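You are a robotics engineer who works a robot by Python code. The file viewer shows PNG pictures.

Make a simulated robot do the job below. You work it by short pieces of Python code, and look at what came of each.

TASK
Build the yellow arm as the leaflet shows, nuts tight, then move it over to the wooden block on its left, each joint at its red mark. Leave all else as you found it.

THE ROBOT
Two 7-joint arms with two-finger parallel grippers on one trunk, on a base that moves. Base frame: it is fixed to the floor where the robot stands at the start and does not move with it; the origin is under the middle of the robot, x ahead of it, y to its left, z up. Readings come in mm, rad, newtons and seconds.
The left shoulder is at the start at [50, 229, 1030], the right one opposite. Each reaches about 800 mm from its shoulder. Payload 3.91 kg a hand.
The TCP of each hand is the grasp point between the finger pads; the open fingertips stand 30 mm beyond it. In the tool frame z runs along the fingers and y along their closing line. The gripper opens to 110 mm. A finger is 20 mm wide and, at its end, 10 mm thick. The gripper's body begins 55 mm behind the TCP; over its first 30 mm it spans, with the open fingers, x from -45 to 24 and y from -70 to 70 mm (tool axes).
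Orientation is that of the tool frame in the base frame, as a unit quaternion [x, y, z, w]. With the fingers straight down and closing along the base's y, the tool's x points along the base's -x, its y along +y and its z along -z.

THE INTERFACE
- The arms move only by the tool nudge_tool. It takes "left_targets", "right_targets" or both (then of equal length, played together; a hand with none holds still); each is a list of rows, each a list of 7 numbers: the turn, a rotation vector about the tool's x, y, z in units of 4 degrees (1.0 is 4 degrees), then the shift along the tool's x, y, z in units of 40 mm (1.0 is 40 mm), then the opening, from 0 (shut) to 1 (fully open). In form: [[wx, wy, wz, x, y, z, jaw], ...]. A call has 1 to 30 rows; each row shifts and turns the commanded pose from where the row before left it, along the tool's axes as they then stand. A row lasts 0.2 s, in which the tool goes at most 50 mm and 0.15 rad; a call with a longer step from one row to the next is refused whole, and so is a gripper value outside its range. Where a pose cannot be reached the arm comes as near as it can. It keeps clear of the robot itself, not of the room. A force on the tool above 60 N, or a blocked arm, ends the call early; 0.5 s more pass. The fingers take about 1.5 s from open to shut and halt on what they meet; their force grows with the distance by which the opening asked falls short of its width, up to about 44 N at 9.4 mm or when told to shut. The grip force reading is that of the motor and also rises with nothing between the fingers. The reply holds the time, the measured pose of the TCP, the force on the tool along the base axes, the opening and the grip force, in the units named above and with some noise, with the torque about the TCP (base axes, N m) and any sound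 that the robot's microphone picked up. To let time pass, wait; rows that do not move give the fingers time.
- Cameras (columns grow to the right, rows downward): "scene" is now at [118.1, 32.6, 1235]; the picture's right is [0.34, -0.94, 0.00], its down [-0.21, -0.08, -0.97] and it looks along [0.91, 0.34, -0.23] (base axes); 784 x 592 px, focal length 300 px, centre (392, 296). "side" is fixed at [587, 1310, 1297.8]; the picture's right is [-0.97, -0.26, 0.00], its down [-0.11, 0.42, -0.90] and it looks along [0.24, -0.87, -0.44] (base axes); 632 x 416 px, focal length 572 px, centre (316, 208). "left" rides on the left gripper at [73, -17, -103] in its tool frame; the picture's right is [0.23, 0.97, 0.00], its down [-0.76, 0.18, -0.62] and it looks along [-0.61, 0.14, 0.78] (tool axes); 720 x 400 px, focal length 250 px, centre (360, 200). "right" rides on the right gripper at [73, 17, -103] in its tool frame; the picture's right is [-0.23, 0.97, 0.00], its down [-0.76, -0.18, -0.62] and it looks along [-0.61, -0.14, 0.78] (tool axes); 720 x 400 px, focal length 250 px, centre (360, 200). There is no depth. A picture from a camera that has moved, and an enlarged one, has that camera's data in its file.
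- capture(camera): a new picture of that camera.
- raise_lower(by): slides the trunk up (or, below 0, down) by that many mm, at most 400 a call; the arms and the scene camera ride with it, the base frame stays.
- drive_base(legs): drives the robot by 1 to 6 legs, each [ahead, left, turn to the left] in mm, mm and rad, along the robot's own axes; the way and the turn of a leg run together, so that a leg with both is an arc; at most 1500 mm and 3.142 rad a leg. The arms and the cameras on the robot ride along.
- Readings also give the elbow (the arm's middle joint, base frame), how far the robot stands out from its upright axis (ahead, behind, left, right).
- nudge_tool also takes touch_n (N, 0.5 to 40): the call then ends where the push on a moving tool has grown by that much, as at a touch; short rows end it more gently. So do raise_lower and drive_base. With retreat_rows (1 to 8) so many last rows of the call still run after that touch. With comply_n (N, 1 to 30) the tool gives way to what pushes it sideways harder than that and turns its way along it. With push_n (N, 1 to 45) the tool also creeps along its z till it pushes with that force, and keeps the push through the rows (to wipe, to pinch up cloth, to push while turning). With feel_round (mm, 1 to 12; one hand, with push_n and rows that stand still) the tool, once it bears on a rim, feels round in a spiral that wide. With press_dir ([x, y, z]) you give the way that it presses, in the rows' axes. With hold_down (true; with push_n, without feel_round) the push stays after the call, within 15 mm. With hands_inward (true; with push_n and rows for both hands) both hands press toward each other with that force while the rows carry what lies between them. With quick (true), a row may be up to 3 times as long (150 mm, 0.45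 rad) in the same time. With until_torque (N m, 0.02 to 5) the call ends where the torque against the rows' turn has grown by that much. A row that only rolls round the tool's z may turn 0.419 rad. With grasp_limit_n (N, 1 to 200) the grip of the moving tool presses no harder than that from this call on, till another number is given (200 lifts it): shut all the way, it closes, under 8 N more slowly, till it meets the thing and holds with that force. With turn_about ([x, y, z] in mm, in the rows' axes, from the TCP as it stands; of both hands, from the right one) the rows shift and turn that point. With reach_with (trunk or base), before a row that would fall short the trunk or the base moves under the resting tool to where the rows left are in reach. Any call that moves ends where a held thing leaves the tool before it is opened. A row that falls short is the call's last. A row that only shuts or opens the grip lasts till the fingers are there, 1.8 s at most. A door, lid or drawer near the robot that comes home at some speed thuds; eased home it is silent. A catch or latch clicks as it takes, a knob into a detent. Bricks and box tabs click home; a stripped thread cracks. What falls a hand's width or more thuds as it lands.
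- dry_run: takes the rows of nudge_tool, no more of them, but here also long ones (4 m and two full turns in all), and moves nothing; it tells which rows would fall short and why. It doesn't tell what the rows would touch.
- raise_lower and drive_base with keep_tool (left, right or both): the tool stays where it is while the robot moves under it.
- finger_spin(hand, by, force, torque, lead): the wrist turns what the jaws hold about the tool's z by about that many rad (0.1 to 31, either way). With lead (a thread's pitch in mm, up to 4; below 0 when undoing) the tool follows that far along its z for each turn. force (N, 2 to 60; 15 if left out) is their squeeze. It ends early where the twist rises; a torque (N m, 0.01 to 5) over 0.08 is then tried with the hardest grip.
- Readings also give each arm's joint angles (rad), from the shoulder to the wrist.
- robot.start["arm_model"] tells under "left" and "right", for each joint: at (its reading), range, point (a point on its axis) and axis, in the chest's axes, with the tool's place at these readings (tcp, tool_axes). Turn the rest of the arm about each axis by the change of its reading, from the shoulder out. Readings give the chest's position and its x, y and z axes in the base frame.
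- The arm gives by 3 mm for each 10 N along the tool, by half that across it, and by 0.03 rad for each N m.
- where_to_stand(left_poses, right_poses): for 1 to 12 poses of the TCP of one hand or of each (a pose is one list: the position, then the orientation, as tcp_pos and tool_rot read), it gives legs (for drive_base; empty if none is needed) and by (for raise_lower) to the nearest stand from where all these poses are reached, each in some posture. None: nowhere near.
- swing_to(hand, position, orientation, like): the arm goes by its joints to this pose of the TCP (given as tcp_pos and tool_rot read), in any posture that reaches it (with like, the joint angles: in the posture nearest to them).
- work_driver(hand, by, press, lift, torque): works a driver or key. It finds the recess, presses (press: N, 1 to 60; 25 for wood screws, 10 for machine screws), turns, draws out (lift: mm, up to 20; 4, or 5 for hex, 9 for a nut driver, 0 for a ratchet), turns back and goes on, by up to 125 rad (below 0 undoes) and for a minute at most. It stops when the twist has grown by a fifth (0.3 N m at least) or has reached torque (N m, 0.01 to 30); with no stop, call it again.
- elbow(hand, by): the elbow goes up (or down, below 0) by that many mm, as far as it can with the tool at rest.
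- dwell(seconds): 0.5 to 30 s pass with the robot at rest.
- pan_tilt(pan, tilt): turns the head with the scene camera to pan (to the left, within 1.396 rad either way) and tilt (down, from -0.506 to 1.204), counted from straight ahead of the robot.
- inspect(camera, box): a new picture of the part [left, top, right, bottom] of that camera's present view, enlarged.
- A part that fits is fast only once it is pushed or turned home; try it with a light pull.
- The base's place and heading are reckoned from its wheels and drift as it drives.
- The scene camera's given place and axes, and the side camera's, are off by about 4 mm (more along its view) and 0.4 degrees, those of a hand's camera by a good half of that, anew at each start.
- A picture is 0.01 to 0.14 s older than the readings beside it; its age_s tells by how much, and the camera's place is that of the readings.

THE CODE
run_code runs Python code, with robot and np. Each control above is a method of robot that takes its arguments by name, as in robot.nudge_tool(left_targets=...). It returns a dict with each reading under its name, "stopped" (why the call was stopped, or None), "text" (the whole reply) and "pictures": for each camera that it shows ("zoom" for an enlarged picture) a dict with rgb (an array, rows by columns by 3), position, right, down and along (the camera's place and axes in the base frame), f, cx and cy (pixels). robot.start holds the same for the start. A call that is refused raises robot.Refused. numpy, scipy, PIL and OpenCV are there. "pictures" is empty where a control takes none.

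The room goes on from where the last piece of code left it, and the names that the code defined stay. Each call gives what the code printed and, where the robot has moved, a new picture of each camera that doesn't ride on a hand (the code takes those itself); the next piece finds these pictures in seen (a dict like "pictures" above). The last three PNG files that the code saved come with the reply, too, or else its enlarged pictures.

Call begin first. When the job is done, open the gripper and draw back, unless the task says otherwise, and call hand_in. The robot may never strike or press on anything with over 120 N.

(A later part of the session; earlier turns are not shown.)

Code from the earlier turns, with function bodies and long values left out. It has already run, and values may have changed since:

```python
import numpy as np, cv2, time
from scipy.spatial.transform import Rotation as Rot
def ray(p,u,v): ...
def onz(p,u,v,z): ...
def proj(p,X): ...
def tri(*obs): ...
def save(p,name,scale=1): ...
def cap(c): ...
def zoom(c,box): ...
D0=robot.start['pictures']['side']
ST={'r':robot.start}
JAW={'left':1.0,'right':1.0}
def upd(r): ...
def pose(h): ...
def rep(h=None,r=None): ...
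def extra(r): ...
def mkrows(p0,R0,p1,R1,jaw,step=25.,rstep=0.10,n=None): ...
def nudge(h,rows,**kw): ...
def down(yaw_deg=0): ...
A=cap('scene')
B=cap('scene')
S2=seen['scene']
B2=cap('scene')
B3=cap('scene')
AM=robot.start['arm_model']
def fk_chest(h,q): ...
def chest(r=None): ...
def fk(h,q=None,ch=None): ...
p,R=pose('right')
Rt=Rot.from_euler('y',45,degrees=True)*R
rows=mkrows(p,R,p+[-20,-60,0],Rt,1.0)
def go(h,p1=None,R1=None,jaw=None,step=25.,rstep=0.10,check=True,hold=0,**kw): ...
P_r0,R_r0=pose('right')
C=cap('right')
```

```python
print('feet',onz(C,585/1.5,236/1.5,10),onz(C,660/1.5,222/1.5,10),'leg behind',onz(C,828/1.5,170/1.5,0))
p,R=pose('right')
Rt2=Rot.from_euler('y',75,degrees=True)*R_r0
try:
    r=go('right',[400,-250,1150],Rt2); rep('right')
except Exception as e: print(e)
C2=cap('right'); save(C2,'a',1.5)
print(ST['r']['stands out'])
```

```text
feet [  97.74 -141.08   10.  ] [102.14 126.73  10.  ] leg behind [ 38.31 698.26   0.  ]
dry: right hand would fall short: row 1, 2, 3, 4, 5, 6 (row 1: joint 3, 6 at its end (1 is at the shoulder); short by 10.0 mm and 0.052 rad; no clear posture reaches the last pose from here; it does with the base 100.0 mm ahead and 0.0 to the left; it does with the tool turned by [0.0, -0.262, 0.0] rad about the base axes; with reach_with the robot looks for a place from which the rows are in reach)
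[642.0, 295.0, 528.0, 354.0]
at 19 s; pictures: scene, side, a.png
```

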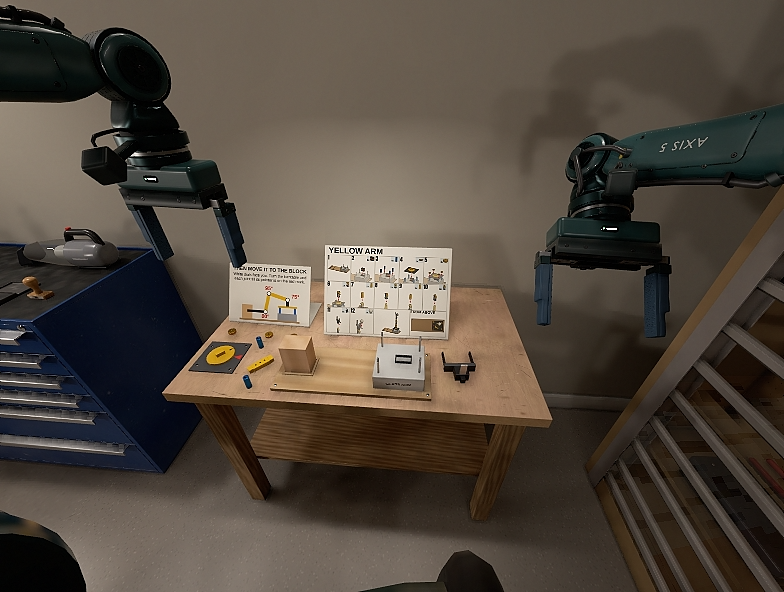

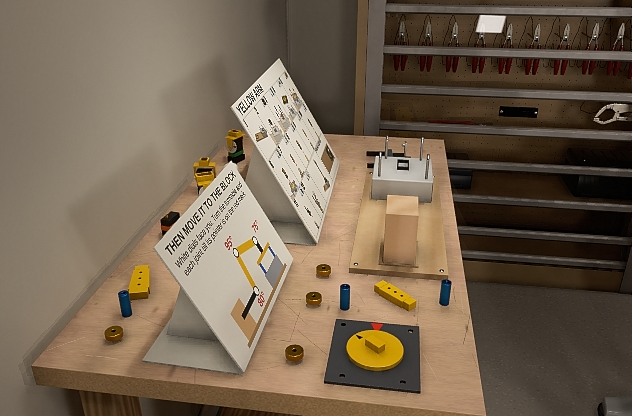

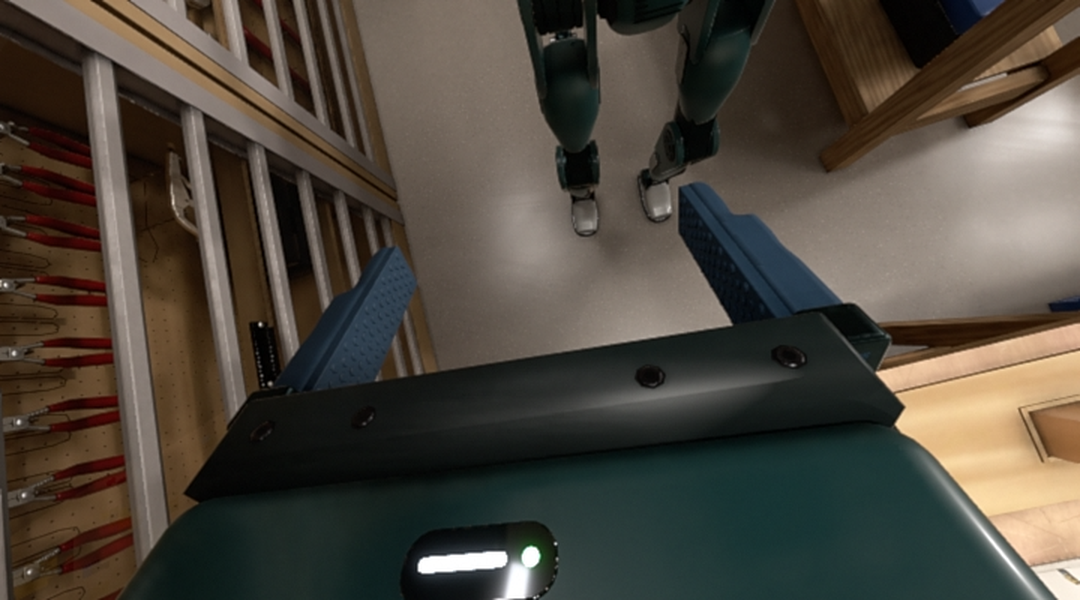

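```python
r=go('right',[430,-200,1240],R_r0); rep('right')
r=upd(robot.drive_base(legs=[[230,60,0],[0,0,0.127]])); print(r['text'])
upd(robot.pan_tilt(pan=1.39,tilt=0.7)); B=cap('scene'); save(B,'a')
upd(robot.pan_tilt(pan=0.2,tilt=0.75))
```

```text
>> right joints allow a turn about the tool's z of: [5.411, -0.873]
right p [ 429.2 -200.3 1241. ] y [-0.002, 1.0, 0.006] z [-0.0, 0.006, -1.0] F [-0.2  0.1 -0.2] T [ 0.   -0.02  0.02] w 110.0 f 0.0
t: 24.0
left_tcp_pos: [621.2, 475.4, 1277.2]
left_tool_rot: [-0.065, 0.998, 0.0, 0.0]
left_contact_force: [0.6, -0.2, 0.7]
left_wrist_torque: [0.05, 0.04, 0.0]
left_grip_width: 110.4
left_finger_force: 0.0
left_joint angles: [-0.45, 2.286, 0.559, 1.597, 2.203, -1.546, 0.375]
left_elbow: [324.8, 532.2, 1463.4]
right_tcp_pos: [680.5, -84.0, 1241.3]
right_tool_rot: [-0.065, 0.998, 0.0, 0.002]
right_contact_force: [0.2, 0.3, 0.4]
right_wrist_torque: [0.0, -0.01, 0.02]
right_grip_width: 110.0
right_finger_force: 0.1
right_joint angles: [2.384, 0.721, -2.145, 1.808, -1.004, 1.47, -2.262]
right_elbow: [504.7, -328.9, 1450.9]
trunk travel left (down, up): [-500.0, 3.0]
robot x, y, heading: [227.8, 62.7, 0.128]
stands out: [487.0, 295.0, 528.0, 494.0]
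chest position: [228.9, 59.7, 1280.2]
chest axes: [[0.9918, 0.1281, 0.0002], [-0.1281, 0.9918, -0.0001], [-0.0002, 0.0001, 1.0]]
head pan, tilt: [0.201, 0.602]
at 28 s; pictures: scene, side, a.png
```

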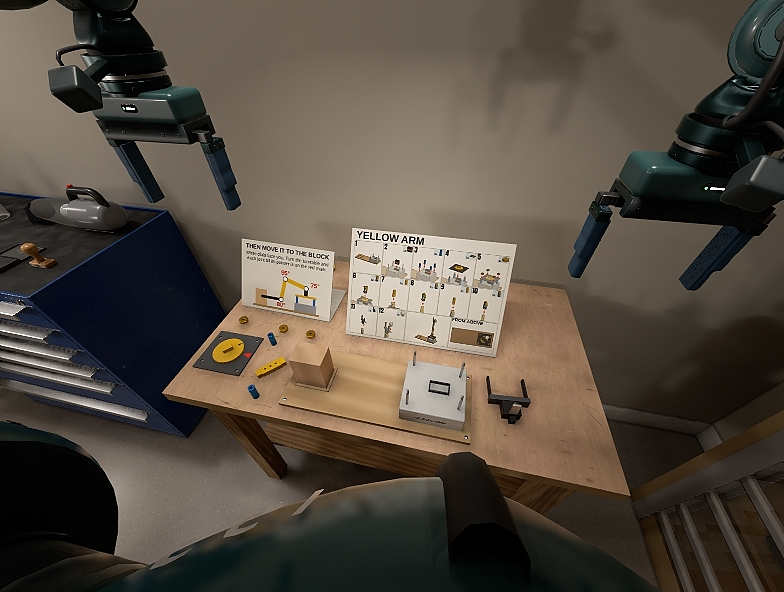

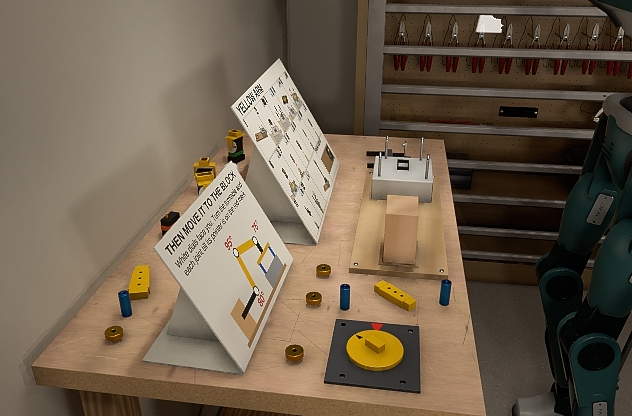

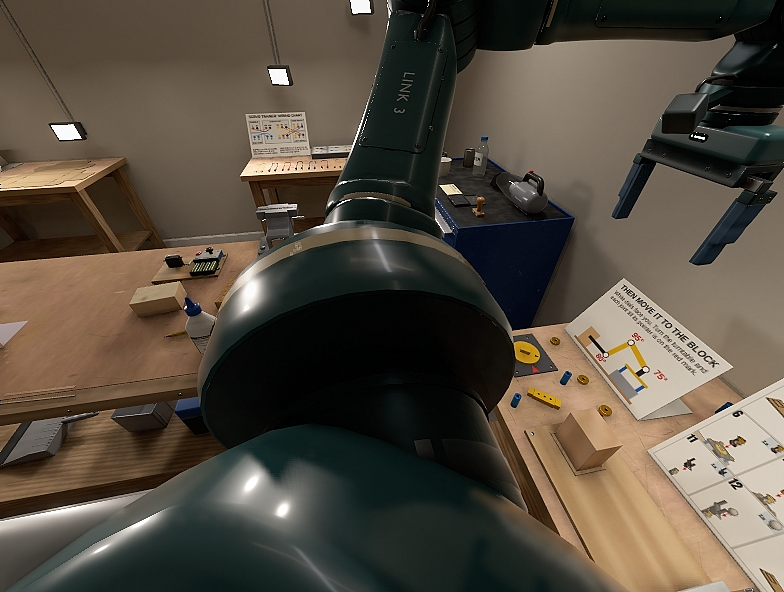

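```python
S3=seen['scene']
a=zoom('scene',[378,245,448,298]); save(a,'a')
b=zoom('scene',[345,305,415,345]); save(b,'b')
c=zoom('scene',[410,308,500,360]); save(c,'c')
```

```text
at 28 s; pictures: a.png, b.png, c.png
```

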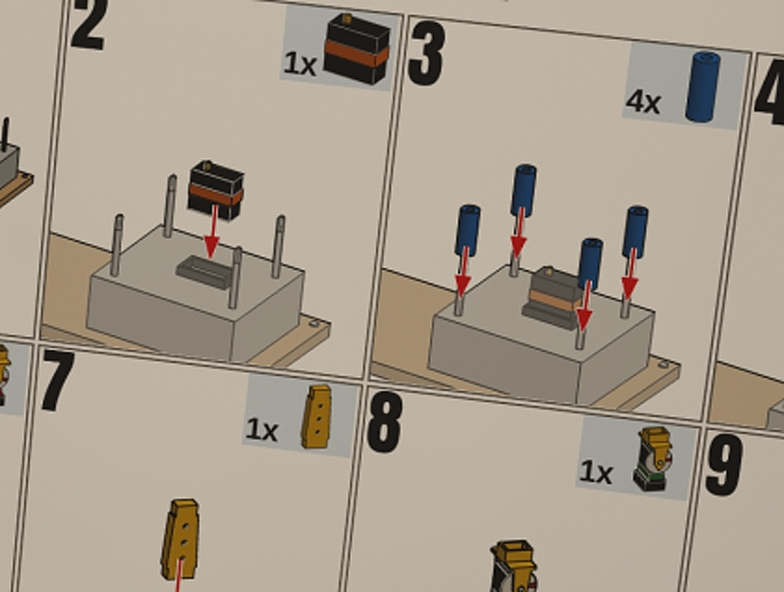

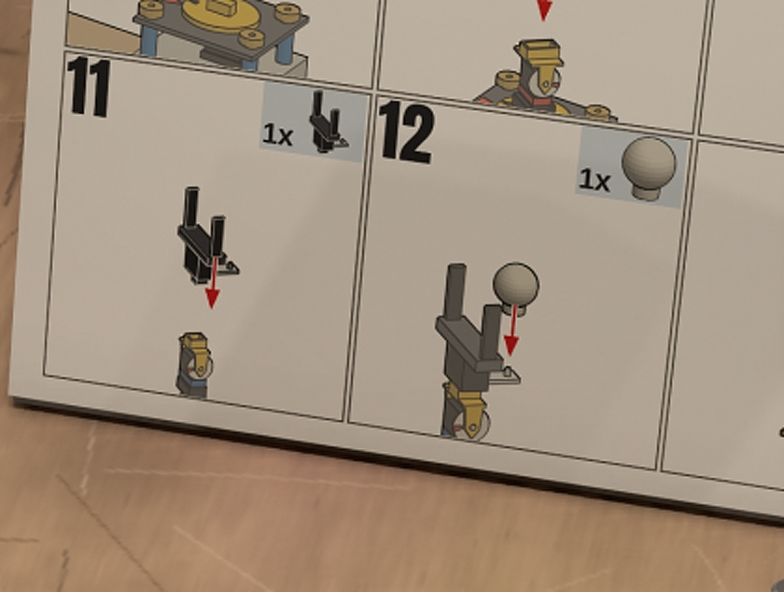

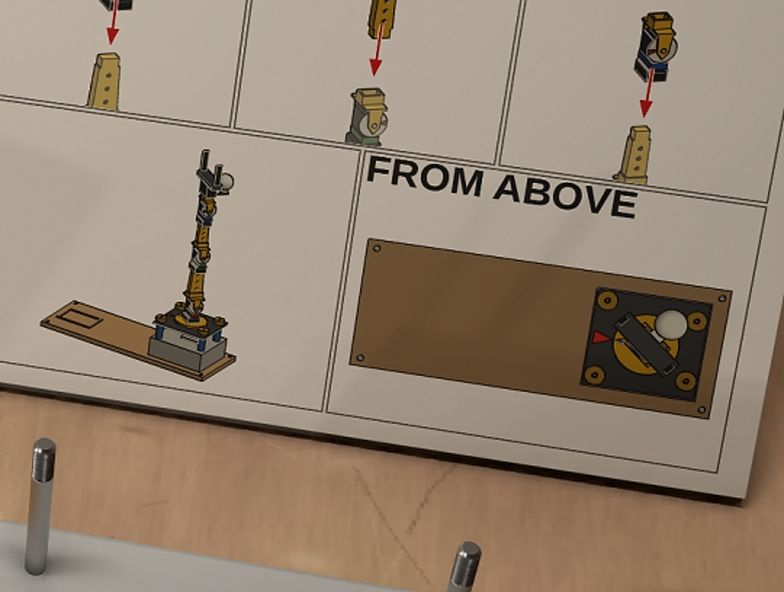

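```python
FL=onz(S2,163,395,755);FR=onz(S2,552,420,755)
FL3=onz(S3,164,394,755);FR3=onz(S3,630,495,755);BR3=onz(S3,566,287,755)
print(FL,FR,FL3,FR3,BR3)
th=np.arctan2(*(FL3-FR3)[[1,0]])-np.pi/2; print(th)
TH=0.127; O=np.array([580.,215.,0])
def T(u,v,z):
    c,s=np.cos(TH),np.sin(TH); return np.array([O[0]+c*u-s*v,O[1]+s*u+c*v,z])
def Ti(X):
    X=np.array(X,float);c,s=np.cos(TH),np.sin(TH);d=X-O
    return np.stack([c*d[...,0]+s*d[...,1],-s*d[...,0]+c*d[...,1],X[...,2]],-1)
print(Ti(FL3),Ti(FR3),Ti(BR3))
print('wall floor',Ti(onz(S2,560,409,0)),Ti(onz(S2,620,411,0)),Ti(onz(S3,610,421,0)),Ti(onz(S3,690,437,0)))
for n,a,b in [('s1tl',(353,228),(231,106)),('s1tr',(517,243),(279,58)),('s1bl',(346,333),(317,244)),('s1br',(496,356),(340,163)),('s2tl',(242,238),(153,247)),('s2tr',(334,251),(233,161)),('s2bl',(242,305),(245,373)),('s2br',(331,320),(293,262))]:
    X,e=tri((S3,*a),(D0,*b)); X2,e2=None,None
    print(n,Ti(X),e)
for n,(u,v) in dict(BLc=(32,366),sp_back=(126,316),nut_b=(114,337),link_b=(139,287),servo=(168,236),jg=(236,160),j2=(205,190),sign2b=(143,360)).items(): print(n,Ti(onz(D0,u,v,755)))
print('robot',Ti([227.8,62.7,0]))
```

```text
[507.7  742.24 755.  ] [ 640.98 -291.52  755.  ] [508.83 744.97 755.  ] [ 640.61 -294.8   755.  ] [1263.79 -223.21  755.  ]
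0.12607472275869736
[ -3.47 534.72 755.  ] [  -4.44 -513.38  755.  ] [ 622.78 -521.29  755.  ]
wall floor [ 592.06 -985.03    0.  ] [  603.54 -1307.83     0.  ] [ 592.37 -996.67    0.  ] [  585.87 -1338.4      0.  ]
s1tl [ 420.79  154.21 1023.53] [3.23, 3.23]
s1tr [ 422.59 -266.72 1025.88] [0.87, 0.87]
s1bl [270.99 152.81 763.12] [2.9, 2.9]
s1br [ 271.95 -270.15  764.52] [0.28, 0.28]
s2tl [423.05 512.53 946.88] [4.62, 4.62]
s2tr [407.02 213.63 947.93] [1.12, 1.12]
s2bl [316.71 514.48 763.32] [4.98, 4.98]
s2br [308.84 214.6  760.07] [0.49, 0.49]
BLc [620.17 528.75 755.  ]
sp_back [540.69 402.48 755.  ]
nut_b [536.06 453.68 755.  ]
link_b [553.98 322.68 755.  ]
servo [571.45 143.94 755.  ]
jg [ 547.38 -278.71  755.  ]
j2 [568.14 -80.98 755.  ]
sign2b [472.86 495.88 755.  ]
robot [-368.65 -106.46    0.  ]
at 28 s; pictures: none, as the robot has not moved
```

```python
from scipy.optimize import least_squares
def chest_at(u,v,hd,z):
    c=T(u,v,z); return c,Rot.from_euler('z',TH+np.radians(hd)).as_matrix()
def ik(h,p,R,q0,ch=None,wq=0.5,elbow_up=0.0):
    c,C=ch or chest(); rg=np.array(AM[h]['range']); Rm=R.as_matrix()
    q0=np.clip(np.array(q0,float),rg[:,0]+.02,rg[:,1]-.02)
    def f(q):
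        P,RR,pts=fk(h,q,(c,C))
        e=Rot.from_matrix(Rm.T@RR).as_rotvec()
        return np.r_[P-p,e*300,(q-q0)*wq,elbow_up*(c[2]+330-pts[3][2])]
    s=least_squares(f,q0,bounds=(rg[:,0]+.01,rg[:,1]-.01))
    r=f(s.x); return s.x,np.linalg.norm(r[:3]),np.linalg.norm(r[3:6])/300
def iks(h,p,R,ch=None,n=20,elbow_up=0.0,seed=0):
    rg=np.array(AM[h]['range']);rs=np.random.RandomState(seed);out=[]
    for i in range(n):
        q,e,er=ik(h,p,R,rs.uniform(rg[:,0],rg[:,1]),ch,wq=0.05,elbow_up=elbow_up)
        if e<2 and er<0.01:
            m=np.minimum(q-rg[:,0],rg[:,1]-q).min(); out.append((m,q))
    out.sort(key=lambda a:-a[0]); return out
def seg_pts(a,b,n): return a+np.linspace(0,1,n)[:,None]*(b-a)
def body_spheres(h,q=None,ch=None,width=None):
    P,R,pts=fk(h,q,ch); S=[]
    for X in seg_pts(pts[1],pts[3],8): S.append((X,48,'upper'))
    for X in seg_pts(pts[3],pts[5],16): S.append((X,33,'fore'))
    for X in seg_pts(pts[5],P-R[:,2]*100,4): S.append((X,38,'wrist'))
    for x in (-35,14):
        for y in (-60,-20,20,60):
            for z in (-65,-90): S.append((P+R@[x,y,z],12,'body'))
    S.append((P+R@[73,-17 if h=='left' else 17,-110],24,'cam'))
    w=(ST['r'][h+'_grip_width'] if width is None else width)/2+6
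    for y in (-w,w):
        for z in (-40,-20,0,20): S.append((P+R@[0,y,z],10,'finger'))
    return S
def d_rect(X,o,a,b):
    d=X-o; s=np.clip(d@a/(a@a),0,1); t=np.clip(d@b/(b@b),0,1); return np.linalg.norm(d-s*a-t*b)
RECT={'sign1':(np.array([271.,-270,758]),np.array([0,424.,0]),np.array([155.,0,268])),
      'sign2':(np.array([309.,213,758]),np.array([0,302.,0]),np.array([106.,0,190]))}
WALL=625
def clear(h,q=None,ch=None,width=None):
    out={}
    for X,r,n in body_spheres(h,q,ch,width):
        Y=Ti(X); ds={k:d_rect(Y,*v)-r for k,v in RECT.items()}; ds['wall']=WALL-Y[0]-r
        for k,d in ds.items():
            if k not in out or d<out[k][0]: out[k]=(round(float(d)),n)
    return out
def dn(yaw=0,tilt=0):
    # yaw relative to table; tilt>0: fingers lean toward +u
    return Rot.from_euler('z',TH)*Rot.from_euler('y',-tilt,degrees=True)*down(yaw)
for hd in (-60,-75,-90):
  for cz in (1130,1200):
    ch=chest_at(-220,-60,hd,cz)
    for m,q in iks('left',T(565,-81,805),dn(0),ch,n=6,elbow_up=0.02)[:2]: print(hd,cz,round(m,2),q,clear('left',q,ch,60))
```

```text
-60 1130 0.01 [1.58 0.62 2.3  0.73 0.97 1.11 2.99] {'sign1': (-4, 'fore'), 'sign2': (263, 'body'), 'wall': (13, 'body')}
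-60 1130 0.01 [ 1.67  1.11 -2.56  0.72 -0.79  1.07 -2.71] {'sign1': (5, 'fore'), 'sign2': (233, 'fore'), 'wall': (13, 'body')}
-60 1200 0.01 [ 1.31  0.95 -2.56  0.43 -0.44  1.02 -2.88] {'sign1': (6, 'fore'), 'sign2': (256, 'fore'), 'wall': (13, 'body')}
-60 1200 0.01 [ 1.31  0.95 -2.56  0.43 -0.44  1.02 -2.88] {'sign1': (6, 'fore'), 'sign2': (256, 'fore'), 'wall': (13, 'body')}
-75 1130 0.01 [-1.14  1.5   0.62  0.89 -1.25  1.15 -2.64] {'sign1': (-2, 'fore'), 'sign2': (214, 'upper'), 'wall': (13, 'body')}
-75 1130 0.01 [-0.91  1.88 -0.48  0.89 -0.2   0.89 -2.99] {'sign1': (24, 'fore'), 'sign2': (264, 'body'), 'wall': (13, 'body')}
-75 1200 0.01 [ 1.35  1.37 -2.56  0.68 -0.47  0.9  -2.92] {'sign1': (23, 'fore'), 'sign2': (264, 'body'), 'wall': (13, 'body')}
-75 1200 0.01 [ 1.35  1.37 -2.56  0.68 -0.47  0.9  -2.92] {'sign1': (23, 'fore'), 'sign2': (264, 'body'), 'wall': (13, 'body')}
-90 1130 0.01 [ 0.95  1.83 -2.15  0.85 -0.48  0.94 -2.99] {'sign1': (17, 'fore'), 'sign2': (264, 'body'), 'wall': (13, 'body')}
-90 1130 0.01 [2.96 1.4  1.55 0.85 0.25 0.91 2.98] {'sign1': (20, 'fore'), 'sign2': (264, 'body'), 'wall': (13, 'body')}
-90 1200 0.01 [ 2.19  2.   -2.56  0.62 -1.38  1.14 -2.86] {'sign1': (-4, 'fore'), 'sign2': (254, 'fore'), 'wall': (13, 'body')}
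at 28 s; pictures: none, as the robot has not moved
```

```python
def base():
    x,y,a=ST['r']['robot x, y, heading']; return np.array([x,y]),a
def basT():
    b,a=base(); Y=Ti([b[0],b[1],0]); return Y[0],Y[1],np.degrees(a-TH)
def drive_to(u,v,hd=None,order='move',**kw):
    b,a=base(); tgt=T(u,v,0)[:2]; a1=a if hd is None else TH+np.radians(hd)
    def loc(a): 
        d=tgt-b; return [float(np.cos(a)*d[0]+np.sin(a)*d[1]),float(-np.sin(a)*d[0]+np.cos(a)*d[1]),0.]
    turn=[0.,0.,float(a1-a)]
    legs=[loc(a),turn] if order=='move' else [turn,loc(a1)]
    legs=[l for l in legs if np.hypot(l[0],l[1])>1.5 or abs(l[2])>0.004]
    r=upd(robot.drive_base(legs=legs,**kw)); extra(r)
    print('base',np.round(basT(),1),'out',r['stands out'],'stopped',r['stopped']); return r
drive_to(-369,-60,-75)
drive_to(-290,-60)
z=zoom('side',[400,60,632,416]); save(z,'a')
```

```text
base [-366.1  -64.4  -76. ] out [488.0, 295.0, 528.0, 494.0] stopped None
base [-293.6  -59.8  -76. ] out [488.0, 295.0, 529.0, 493.0] stopped None
at 33 s; pictures: scene, side, a.png
```

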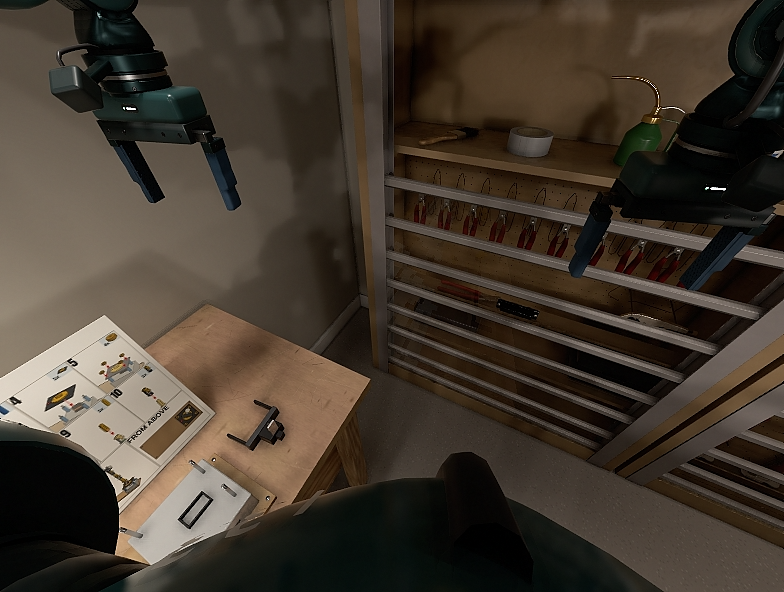

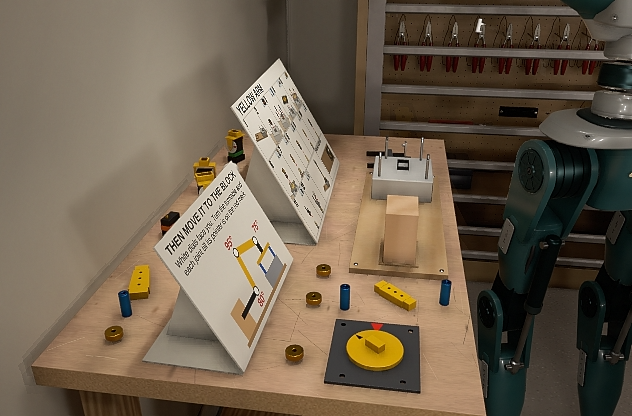

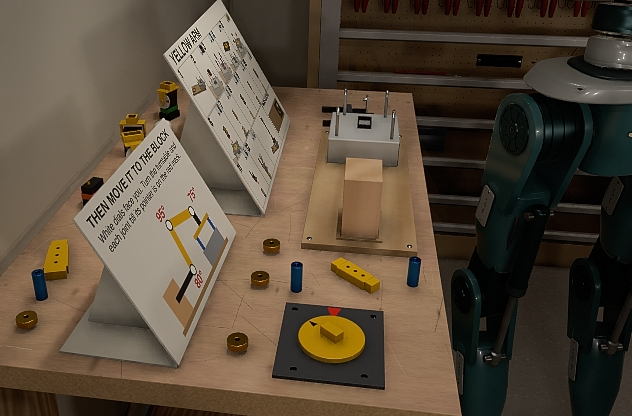

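```python
def onv(p,u_,v_,vv):
    o,d=ray(p,u_,v_); oT=Ti(o); dT=Ti(o+d)-oT; return oT+dT*(vv-oT[1])/dT[1]
D=seen['side']
for vv in (-100,-50,0):
    print(vv,'hip',onv(D,515,160,vv),'thigh',onv(D,500,235,vv),'knee',onv(D,478,305,vv))
print('edge',Ti(onz(D,453,200,755)),Ti(onz(D,483,410,755)), 'cam',Ti(D['position']))
S4=seen['scene']
print('FR',Ti(onz(S4,370,379,755)),'BR',Ti(onz(S4,208,305,755)))
print('wall', Ti(onz(S4,358,303,0)),Ti(onz(S4,318,352,0)))
```

```text
-100 hip [-117.04 -100.    858.56] thigh [-110.91 -100.    676.59] knee [ -85.78 -100.    481.82]
-50 hip [-105.96  -50.    877.09] thigh [-100.09  -50.    702.8 ] knee [-76.02 -50.   516.24]
0 hip [-94.88   0.   895.62] thigh [-89.27   0.   729.  ] knee [-66.26   0.   550.66]
edge [   1.28 -104.29  755.  ] [ 11.24 525.81 755.  ] cam [ 145.65 1085.39 1297.8 ]
FR [ -20.4  -516.14  755.  ] BR [ 579.77 -529.95  755.  ]
wall [  586.9  -1388.56     0.  ] [ 592.64 -933.35    0.  ]
at 33 s; pictures: none, as the robot has not moved
```

```python
drive_to(-240,-60)
def margin(h,q):
    rg=np.array(AM[h]['range']); return np.minimum(q-rg[:,0],rg[:,1]-q)
def sim(h,p1,R1,n=10,ch=None,q=None,show=True):
    q=np.array(ST['r'][h+'_joint angles']) if q is None else q
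    P,RR,_=fk(h,q,ch); R0=Rot.from_matrix(RR); rv=(R0.inv()*R1).as_rotvec()
    for i in range(1,n+1):
        q,e,er=ik(h,P+(p1-P)*i/n,R0*Rot.from_rotvec(rv*i/n),q,ch,wq=1.0)
        if show: print(i,q,round(e,1),round(er,3),clear(h,q,ch))
    return q
def st(h):
    r=ST['r'];p,R=pose(h);M=Rot.from_euler('z',-TH).as_matrix()@R.as_matrix()
    print(h,'T',Ti(p),'x',np.round(M[:,0],3).tolist(),'z',np.round(M[:,2],3).tolist(),'F',np.array(r[h+'_contact_force']),'w',r[h+'_grip_width'],'f',r[h+'_finger_force'],'q',np.array(r[h+'_joint angles']),'cz',r['chest position'][2])
st('left')
q=sim('left',T(510,-130,1130),dn(-25),6)
p,R=pose('left');print(robot.dry_run(left_targets=mkrows(p,R,T(510,-130,1130),dn(-25),1.0))['text'])
```

```text
base [-242.2  -58.   -76.3] out [487.0, 295.0, 529.0, 493.0] stopped None
left T [ 215.44 -403.44 1277.  ] x [-0.236, 0.972, 0.0] z [0.0, 0.0, -1.0] F [ 0.3 -0.3  0.7] w 110.4 f 0.1 q [-0.45  2.29  0.56  1.6   2.2  -1.55  0.38] cz 1279.9
1 [-0.31  2.11  0.42  1.67  2.08 -1.58  0.45] 0.0 0.0 {'sign1': (231, 'finger'), 'sign2': (516, 'upper'), 'wall': (281, 'body')}
2 [-0.11  1.91  0.25  1.69  1.92 -1.66  0.5 ] 0.0 0.0 {'sign1': (182, 'finger'), 'sign2': (462, 'upper'), 'wall': (231, 'body')}
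3 [ 0.25  1.91 -0.21  1.66  1.9  -1.59  0.46] 0.0 0.0 {'sign1': (148, 'finger'), 'sign2': (445, 'upper'), 'wall': (183, 'body')}
4 [ 0.4   1.98 -0.53  1.57  1.95 -1.47  0.4 ] 0.0 0.0 {'sign1': (126, 'finger'), 'sign2': (434, 'finger'), 'wall': (136, 'body')}
5 [ 0.45  1.98 -0.73  1.43  1.98 -1.4   0.33] 0.0 0.0 {'sign1': (99, 'finger'), 'sign2': (384, 'finger'), 'wall': (90, 'body')}
6 [ 0.46  1.94 -0.85  1.21  2.01 -1.37  0.26] 0.0 0.0 {'sign1': (92, 'finger'), 'sign2': (341, 'finger'), 'wall': (46, 'body')}
every row is in reach
at 35 s; pictures: scene, side
```

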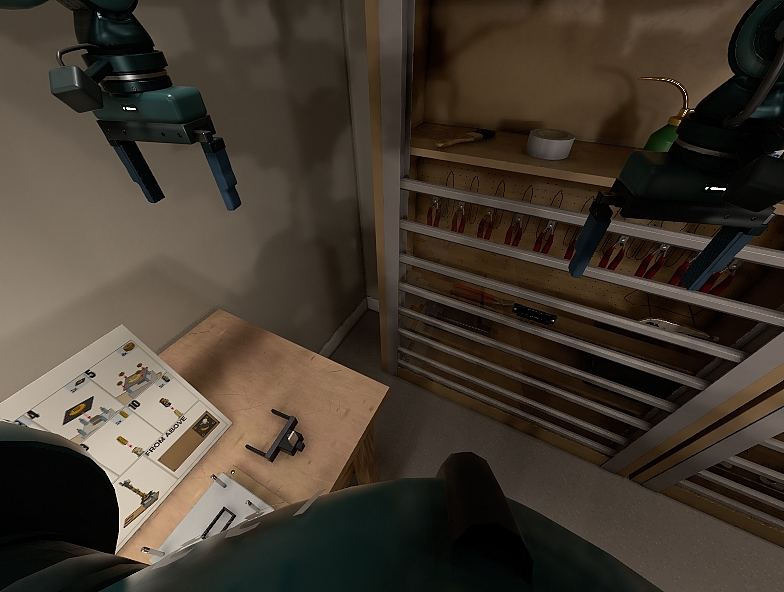

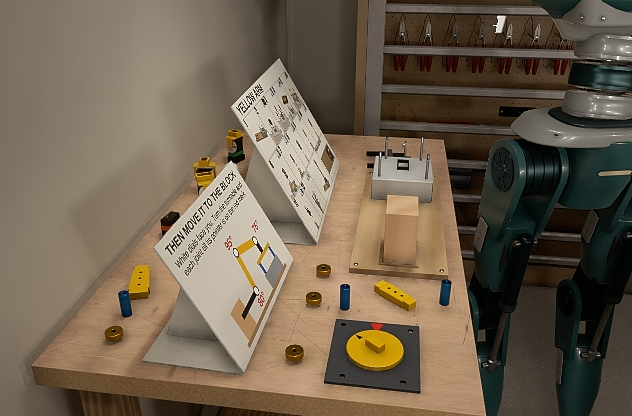

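```python
r=go('left',T(490,-130,1120),dn(-15)); st('left'); print(clear('left'))
def flip(p,name,scale=1.5):
    save(p['rgb'][::-1,::-1],name,scale)
L1=cap('left'); save(L1,'a',1.5)
```

```text
>> left joints allow a turn about the tool's z of: [3.491, -2.793]
left T [ 489.28 -130.72 1121.6 ] x [-0.966, 0.26, 0.002] z [-0.001, 0.004, -1.0] F [0.2 0.4 0. ] w 110.4 f 0.0 q [ 0.63  1.96 -0.97  1.35  1.94 -1.36  0.52] cz 1279.0
{'sign1': (79, 'finger'), 'sign2': (325, 'finger'), 'wall': (74, 'body')}
at 39 s; pictures: scene, side, a.png
```

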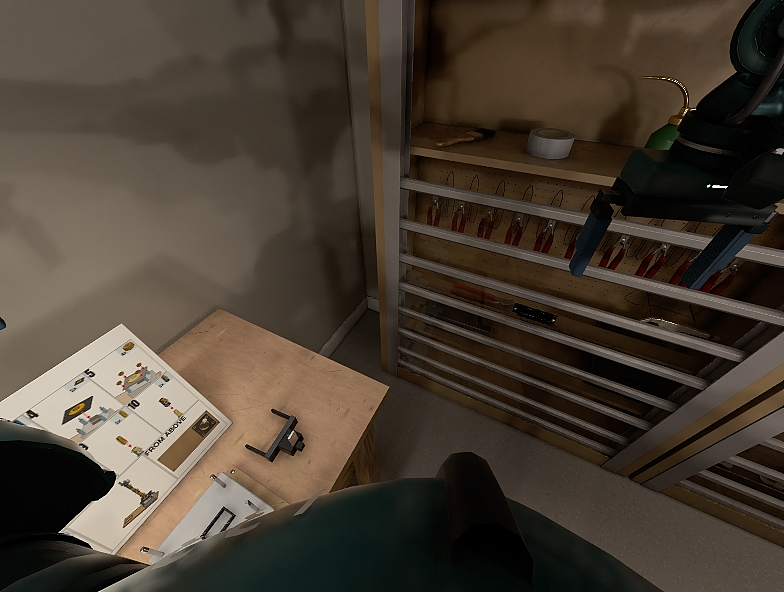

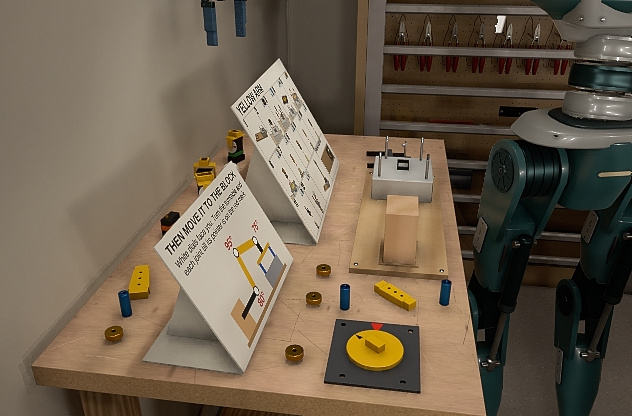

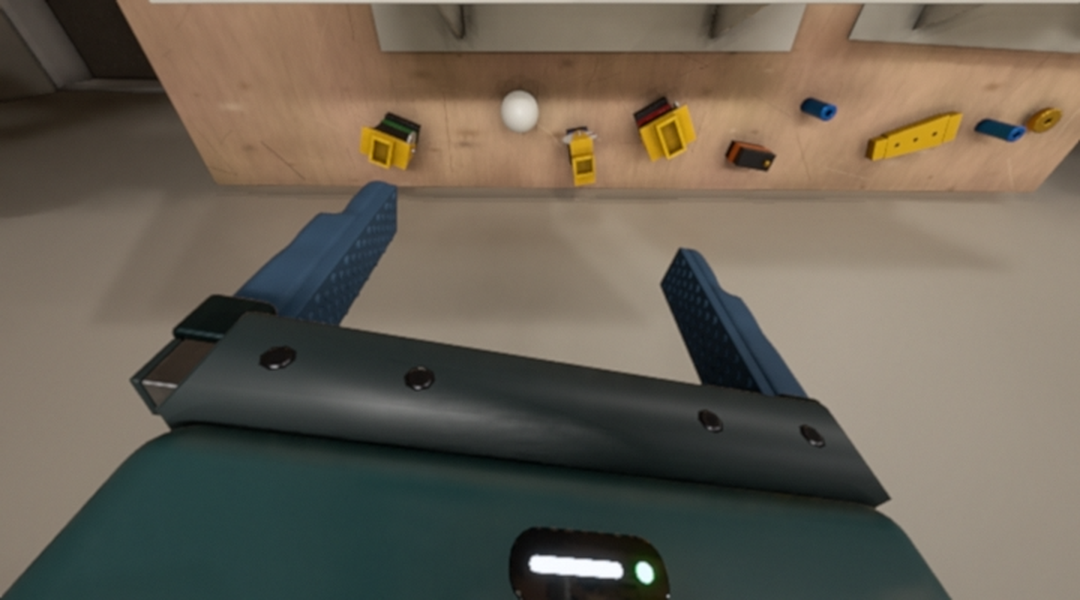

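```python
Za=zoom('left',[225,45,375,135]); save(Za,'a',1.4)
Zb=zoom('left',[355,50,535,140]); save(Zb,'b',1.4)
Zc=zoom('left',[525,45,720,135]); save(Zc,'c',1.4)
for n,(u,v) in dict(edgeR=(217,184),edgeL=(1038,191),foot1a=(382,51),foot1b=(792,51),foot2=(850,40)).items(): print(n,Ti(onz(L1,u/1.5,v/1.5,755)))
print(Za['rgb'].shape,Za['f'],Zb['rgb'].shape,Zc['rgb'].shape)
```

```text
edgeR [ 580.4  -543.35  755.  ]
edgeL [625.51 514.33 755.  ]
foot1a [ 446.84 -291.44  755.  ]
foot1b [460.94 135.82 755.  ]
foot2 [453.33 191.87 755.  ]
(400, 720, 3) 1110.6 (400, 720, 3) (400, 720, 3)
at 39 s; pictures: a.png, b.png, c.png
```

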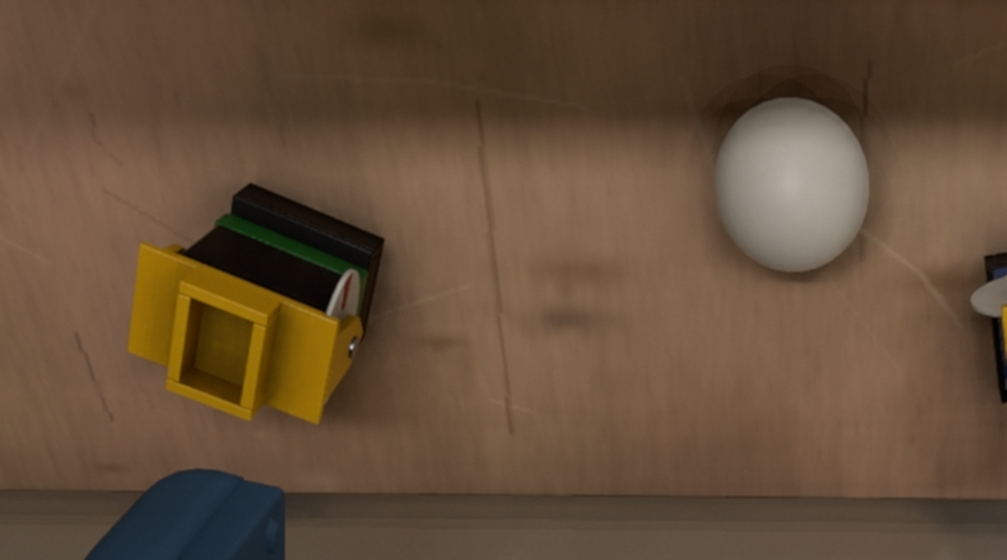

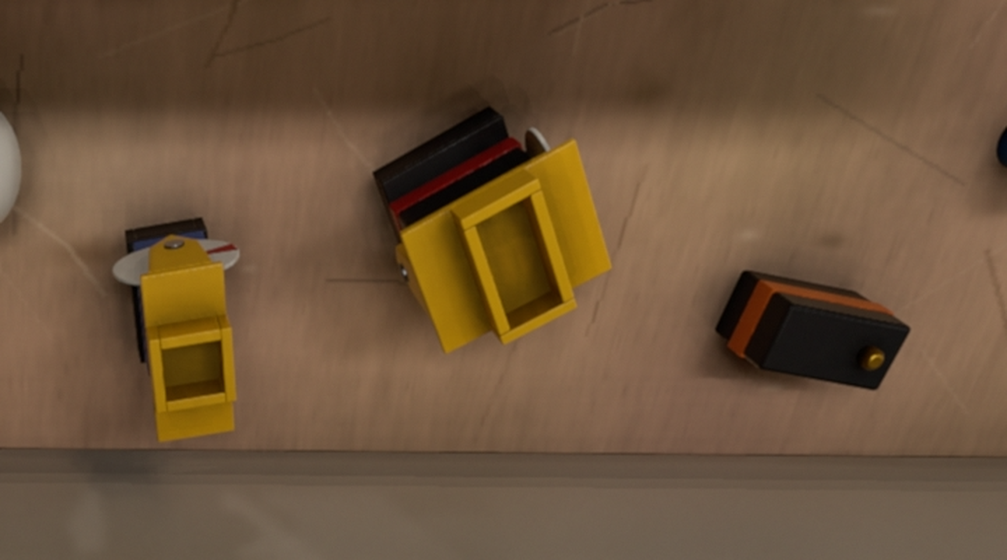

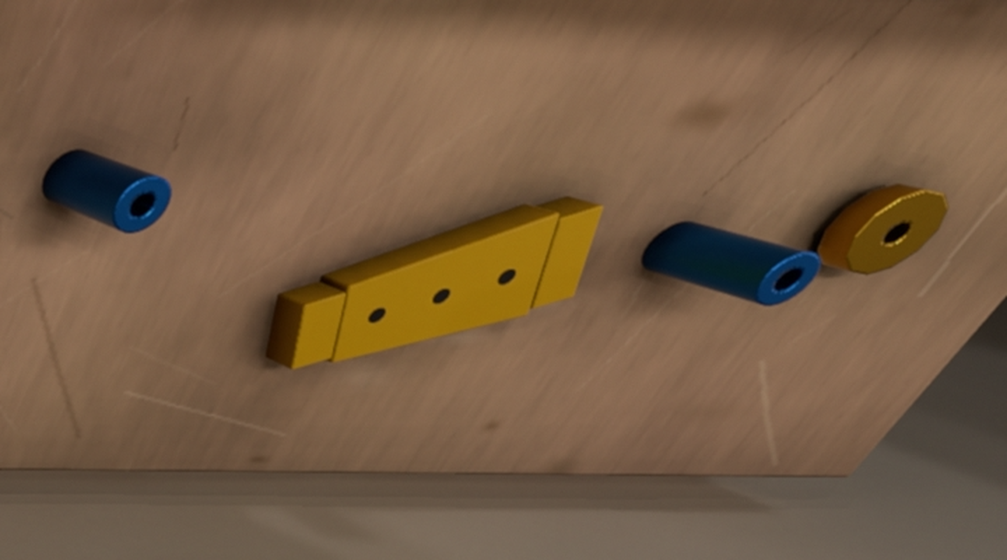

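```python
def zoomat(c,X,half,name=None,scale=1.4,base=None):
    # enlarged picture round the world point X; half = half-width in px of the plain picture
    p=base or cap(c); u,v=proj(p,X); H,W=p['rgb'].shape[:2]; hh=half*H/W
    u=min(max(u,half),W-half); v=min(max(v,hh),H-hh)
    z=zoom(c,[round(u-half),round(v-hh),round(u+half),round(v+hh)])
    if name: save(z,name,scale)
    return z
r=go('left',T(490,-260,1090),dn(-15)); st('left'); print(clear('left'))
L2=cap('left')
Zd=zoomat('left',T(535,-280,800),70,'a',base=L2)
Ze=zoomat('left',T(535,-40,800),80,'b',base=L2)
r=go('left',T(495,60,1090),dn(-10)); st('left'); print(clear('left'))
L3=cap('left')
Zf=zoomat('left',T(535,-20,800),85,'c',base=L3)
Zg=zoomat('left',T(535,150,780),70,base=L3)
Zh=zoomat('left',T(535,350,780),90,base=L3)
```

```text
>> left joints allow a turn about the tool's z of: [3.665, -2.269]
left T [ 490.41 -259.3  1089.3 ] x [-0.966, 0.26, 0.002] z [-0.002, 0.002, -1.0] F [-0.5 -0.4 -0.7] w 110.4 f 0.1 q [ 0.67  1.43 -0.48  1.13  1.38 -1.69  0.69] cz 1279.0
{'sign1': (73, 'finger'), 'sign2': (353, 'upper'), 'wall': (73, 'body')}
  >> left joints allow a turn about the tool's z of: [3.142, -3.142]
left T [ 493.18   60.82 1087.7 ] x [-0.985, 0.17, -0.004] z [0.002, -0.01, -1.0] F [-1.4  0.5  0.4] w 110.4 f 0.1 q [ 0.8   2.19 -1.56  1.29  2.23 -1.12  0.1 ] cz 1279.3
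{'sign1': (61, 'finger'), 'sign2': (166, 'finger'), 'wall': (75, 'body')}
at 44 s; pictures: scene, side, a.png, b.png, c.png
```

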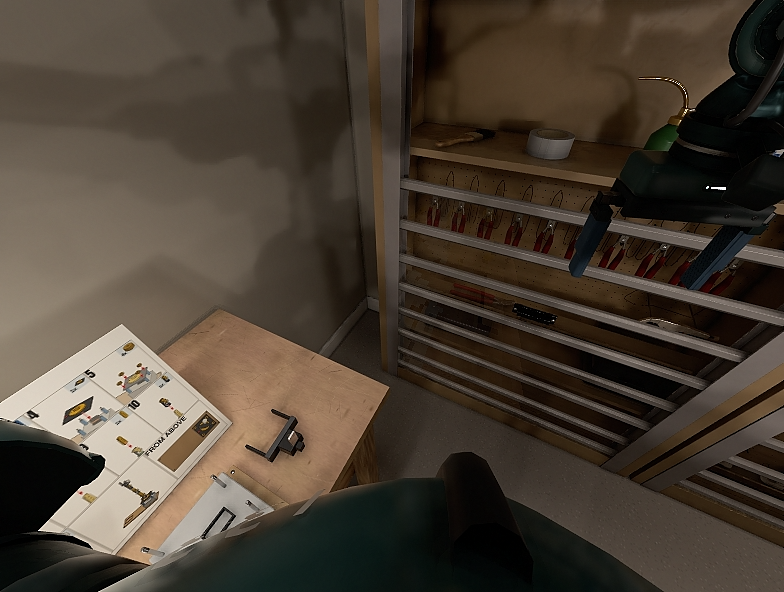

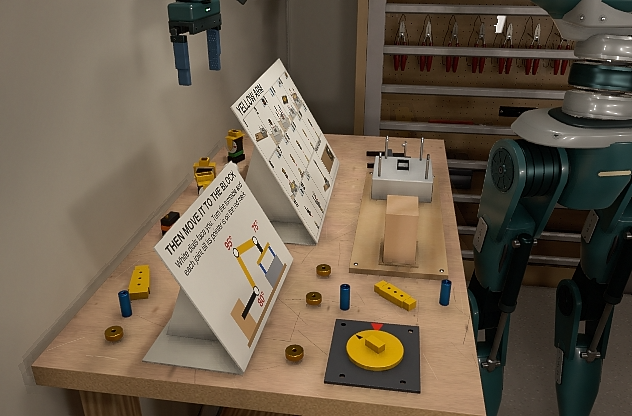

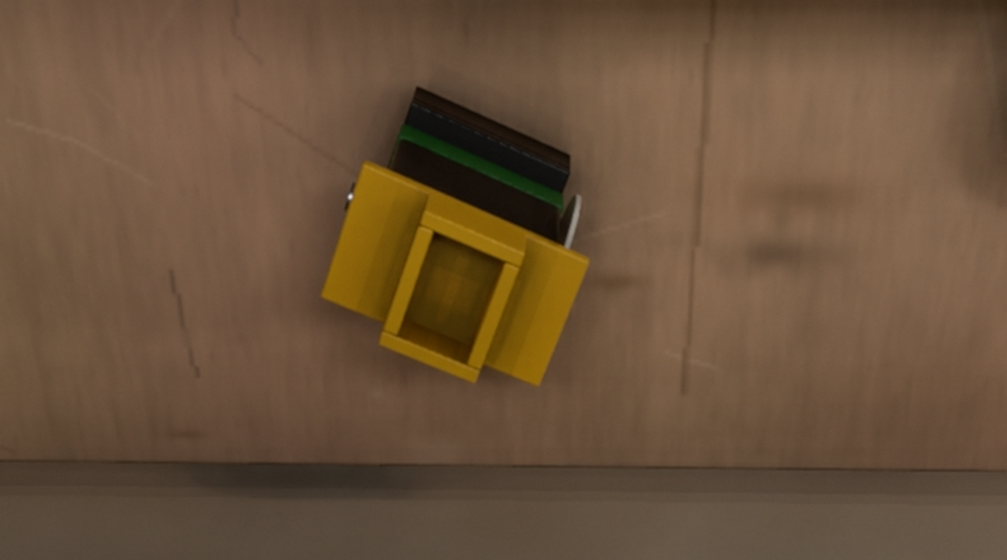

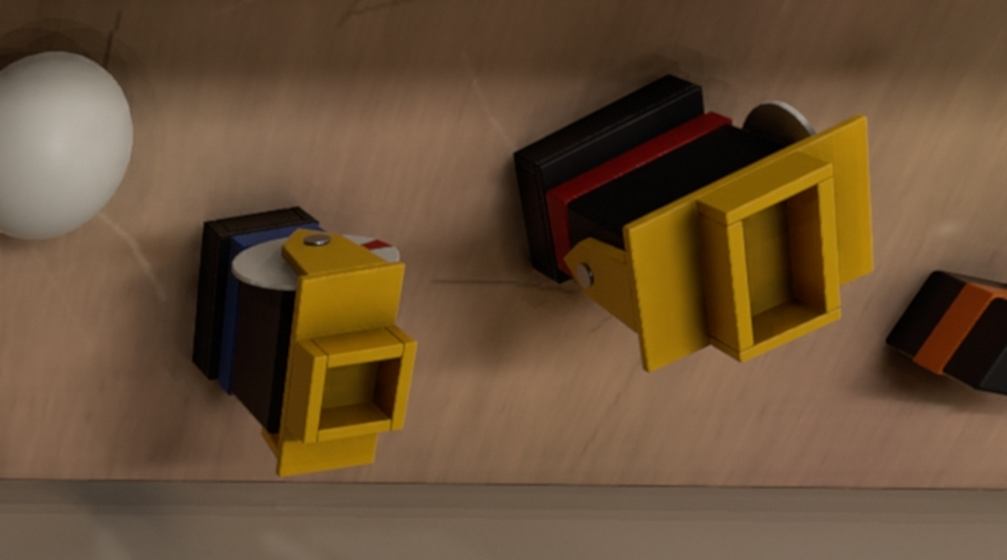

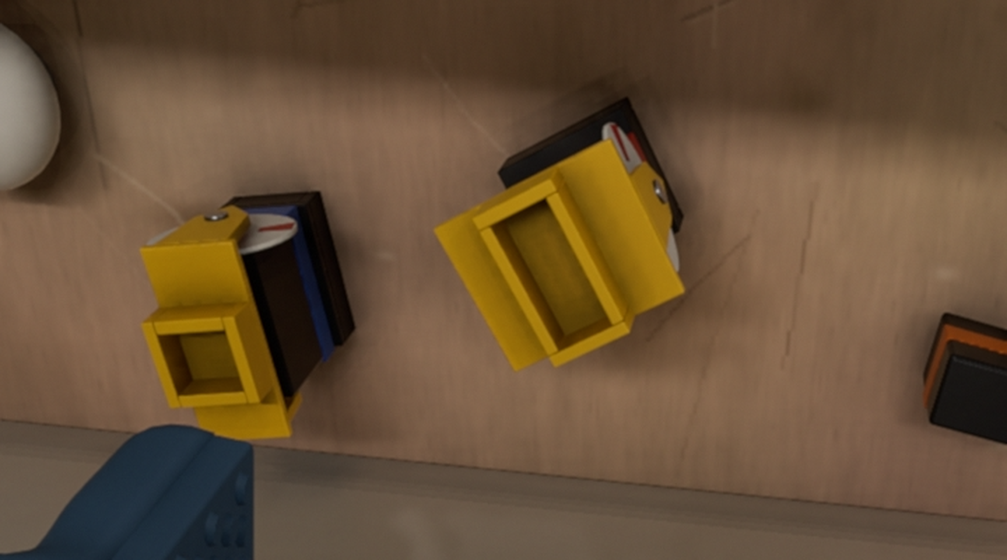

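```python
def tr(*obs,s=1.4):
    X,e=tri(*[(p,u/s,v/s) for p,u,v in obs]); return X,e
def show(name,lst,s=1.4):
    out=[]
    for obs in lst:
        X,e=tr(*obs,s=s); out.append(X); print(name,Ti(X),e)
    out=np.array(out)
    if len(out)>1:
        d=np.roll(out,-1,0)-out; print('  centre',Ti(out.mean(0)),'len',np.linalg.norm(d,axis=1),'ang',np.degrees(np.arctan2(d[:,1],d[:,0])-TH))
    return out
gy=show('g yoke',[[(Zd,*a),(Za,*b)] for a,b in zip([(365,162),(589,259),(541,386),(321,296)],[(141,243),(337,320),(320,423),(129,351)])])
gs=show('g sock',[[(Zd,*a),(Za,*b)] for a,b in zip([(380,345),(477,381)],[(167,388),(250,419)])])
gb=show('g base',[[(Zd,*a),(Za,*b)] for a,b in zip([(417,87),(570,154)],[(251,184),(384,238)])])
ry=show('r yoke',[[(Zb,*a),(Ze,*b),(Zf,*c)] for a,b,c in zip([(402,231),(573,140),(611,266),(447,352)],[(628,226),(864,116),(873,270),(649,372)],[(435,229),(610,139),(684,292),(516,370)])])
rs=show('r sock',[[(Zb,*a),(Ze,*b),(Zf,*c)] for a,b,c in zip([(505,343),(576,306)],[(743,361),(841,318)],[(556,365),(630,331)])])
rb=show('r base',[[(Zb,489,107),(Ze,669,74),(Zf,627,97)],[(Zb,374,172),(Ze,514,153)]])
by=show('b yoke',[[(Zb,*a),(Ze,*b),(Zf,*c)] for a,b,c in zip([(142,275),(222,264),(234,430)],[(301,277),(404,264),(374,462)],[(142,247),(236,240),(291,436)])])
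bs=show('b sock',[[(Zb,*a),(Ze,*b),(Zf,*c)] for a,b,c in zip([(156,412),(235,402)],[(303,443),(405,428)],[(171,407),(257,402)])])
show('b pin',[[(Zb,174,243),(Ze,317,239),(Zf,217,215)]])
show('r pin',[[(Zb,404,270),(Ze,586,273)]])
show('ball',[[(Za,792,184),(Ze,45,145)]])
show('scratch',[[(Za,511,434),(Zd,684,394)],[(Za,113,419),(Zd,199,376)]])
save(Zg,'a',1.4);save(Zh,'b',1.4)
```

```text
g yoke [ 503.23 -304.16  825.79] [0.98, 0.98]
g yoke [ 522.44 -262.12  825.52] [1.1, 1.1]
g yoke [ 547.43 -272.84  825.37] [1.1, 1.1]
g yoke [ 528.19 -315.85  824.74] [1.01, 1.01]
  centre [ 525.32 -288.74  825.35] len [46.22 27.19 47.12 27.58] ang [  65.44  -23.22 -114.1   154.9 ]
g sock [ 533.64 -303.41  837.75] [1.23, 1.23]
g sock [ 541.26 -284.9   838.69] [1.0, 1.0]
  centre [ 537.45 -294.15  838.22] len [20.03 20.03] ang [  67.63 -112.37]
g base [ 504.81 -299.58  757.96] [0.96, 0.96]
g base [ 519.55 -266.42  758.42] [0.99, 0.99]
  centre [ 512.18 -283.    758.19] len [36.3 36.3] ang [  66.03 -113.97]
r yoke [516.25 -29.83 824.51] [1.51, 0.81, 0.72]
r yoke [495.22  11.25 825.02] [1.15, 0.98, 0.18]
r yoke [526.87  27.86 825.4 ] [1.5, 1.05, 0.45]
r yoke [548.29 -13.19 825.23] [1.33, 1.19, 0.22]
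  centre [521.66  -0.98 825.04] len [46.16 35.74 46.3  36.11] ang [ 117.1    27.68  -62.45 -152.55]
r sock [542.09  -1.3  837.52] [1.19, 1.04, 0.2]
r sock [533.16  16.22 837.35] [1.26, 1.13, 0.14]
  centre [537.62   7.46 837.44] len [19.67 19.67] ang [117.02 -62.98]
r base [499.14   7.62 758.52] [1.06, 0.84, 0.23]
r base [516.34 -23.41 755.93] [1.08, 1.08]
  centre [507.74  -7.89 757.23] len [35.57 35.57] ang [-61. 119.]
b yoke [524.94 -99.06 824.04] [1.21, 0.86, 0.37]
b yoke [522.59 -76.99 823.95] [0.85, 1.06, 0.21]
b yoke [568.47 -71.34 825.19] [0.97, 0.82, 0.16]
  centre [538.67 -82.47 824.39] len [22.19 46.24 51.62] ang [  96.07    7.02 -147.51]
b sock [558.16 -95.09 836.9 ] [1.13, 1.02, 0.12]
b sock [554.99 -73.38 838.69] [0.74, 0.68, 0.08]
  centre [556.58 -84.23 837.79] len [22. 22.] ang [ 98.3 -81.7]
b pin [522.74 -88.35 802.44] [1.21, 0.99, 0.22]
r pin [532.69 -21.68 801.07] [1.23, 1.23]
ball [ 504.2  -150.78  784.86] [1.05, 1.05]
scratch [ 574.94 -240.87  759.09] [0.98, 0.98]
scratch [ 566.32 -357.93  759.91] [1.09, 1.09]
  centre [ 570.63 -299.4   759.5 ] len [117.38 117.38] ang [-94.21  85.79]
at 44 s; pictures: a.png, b.png
```

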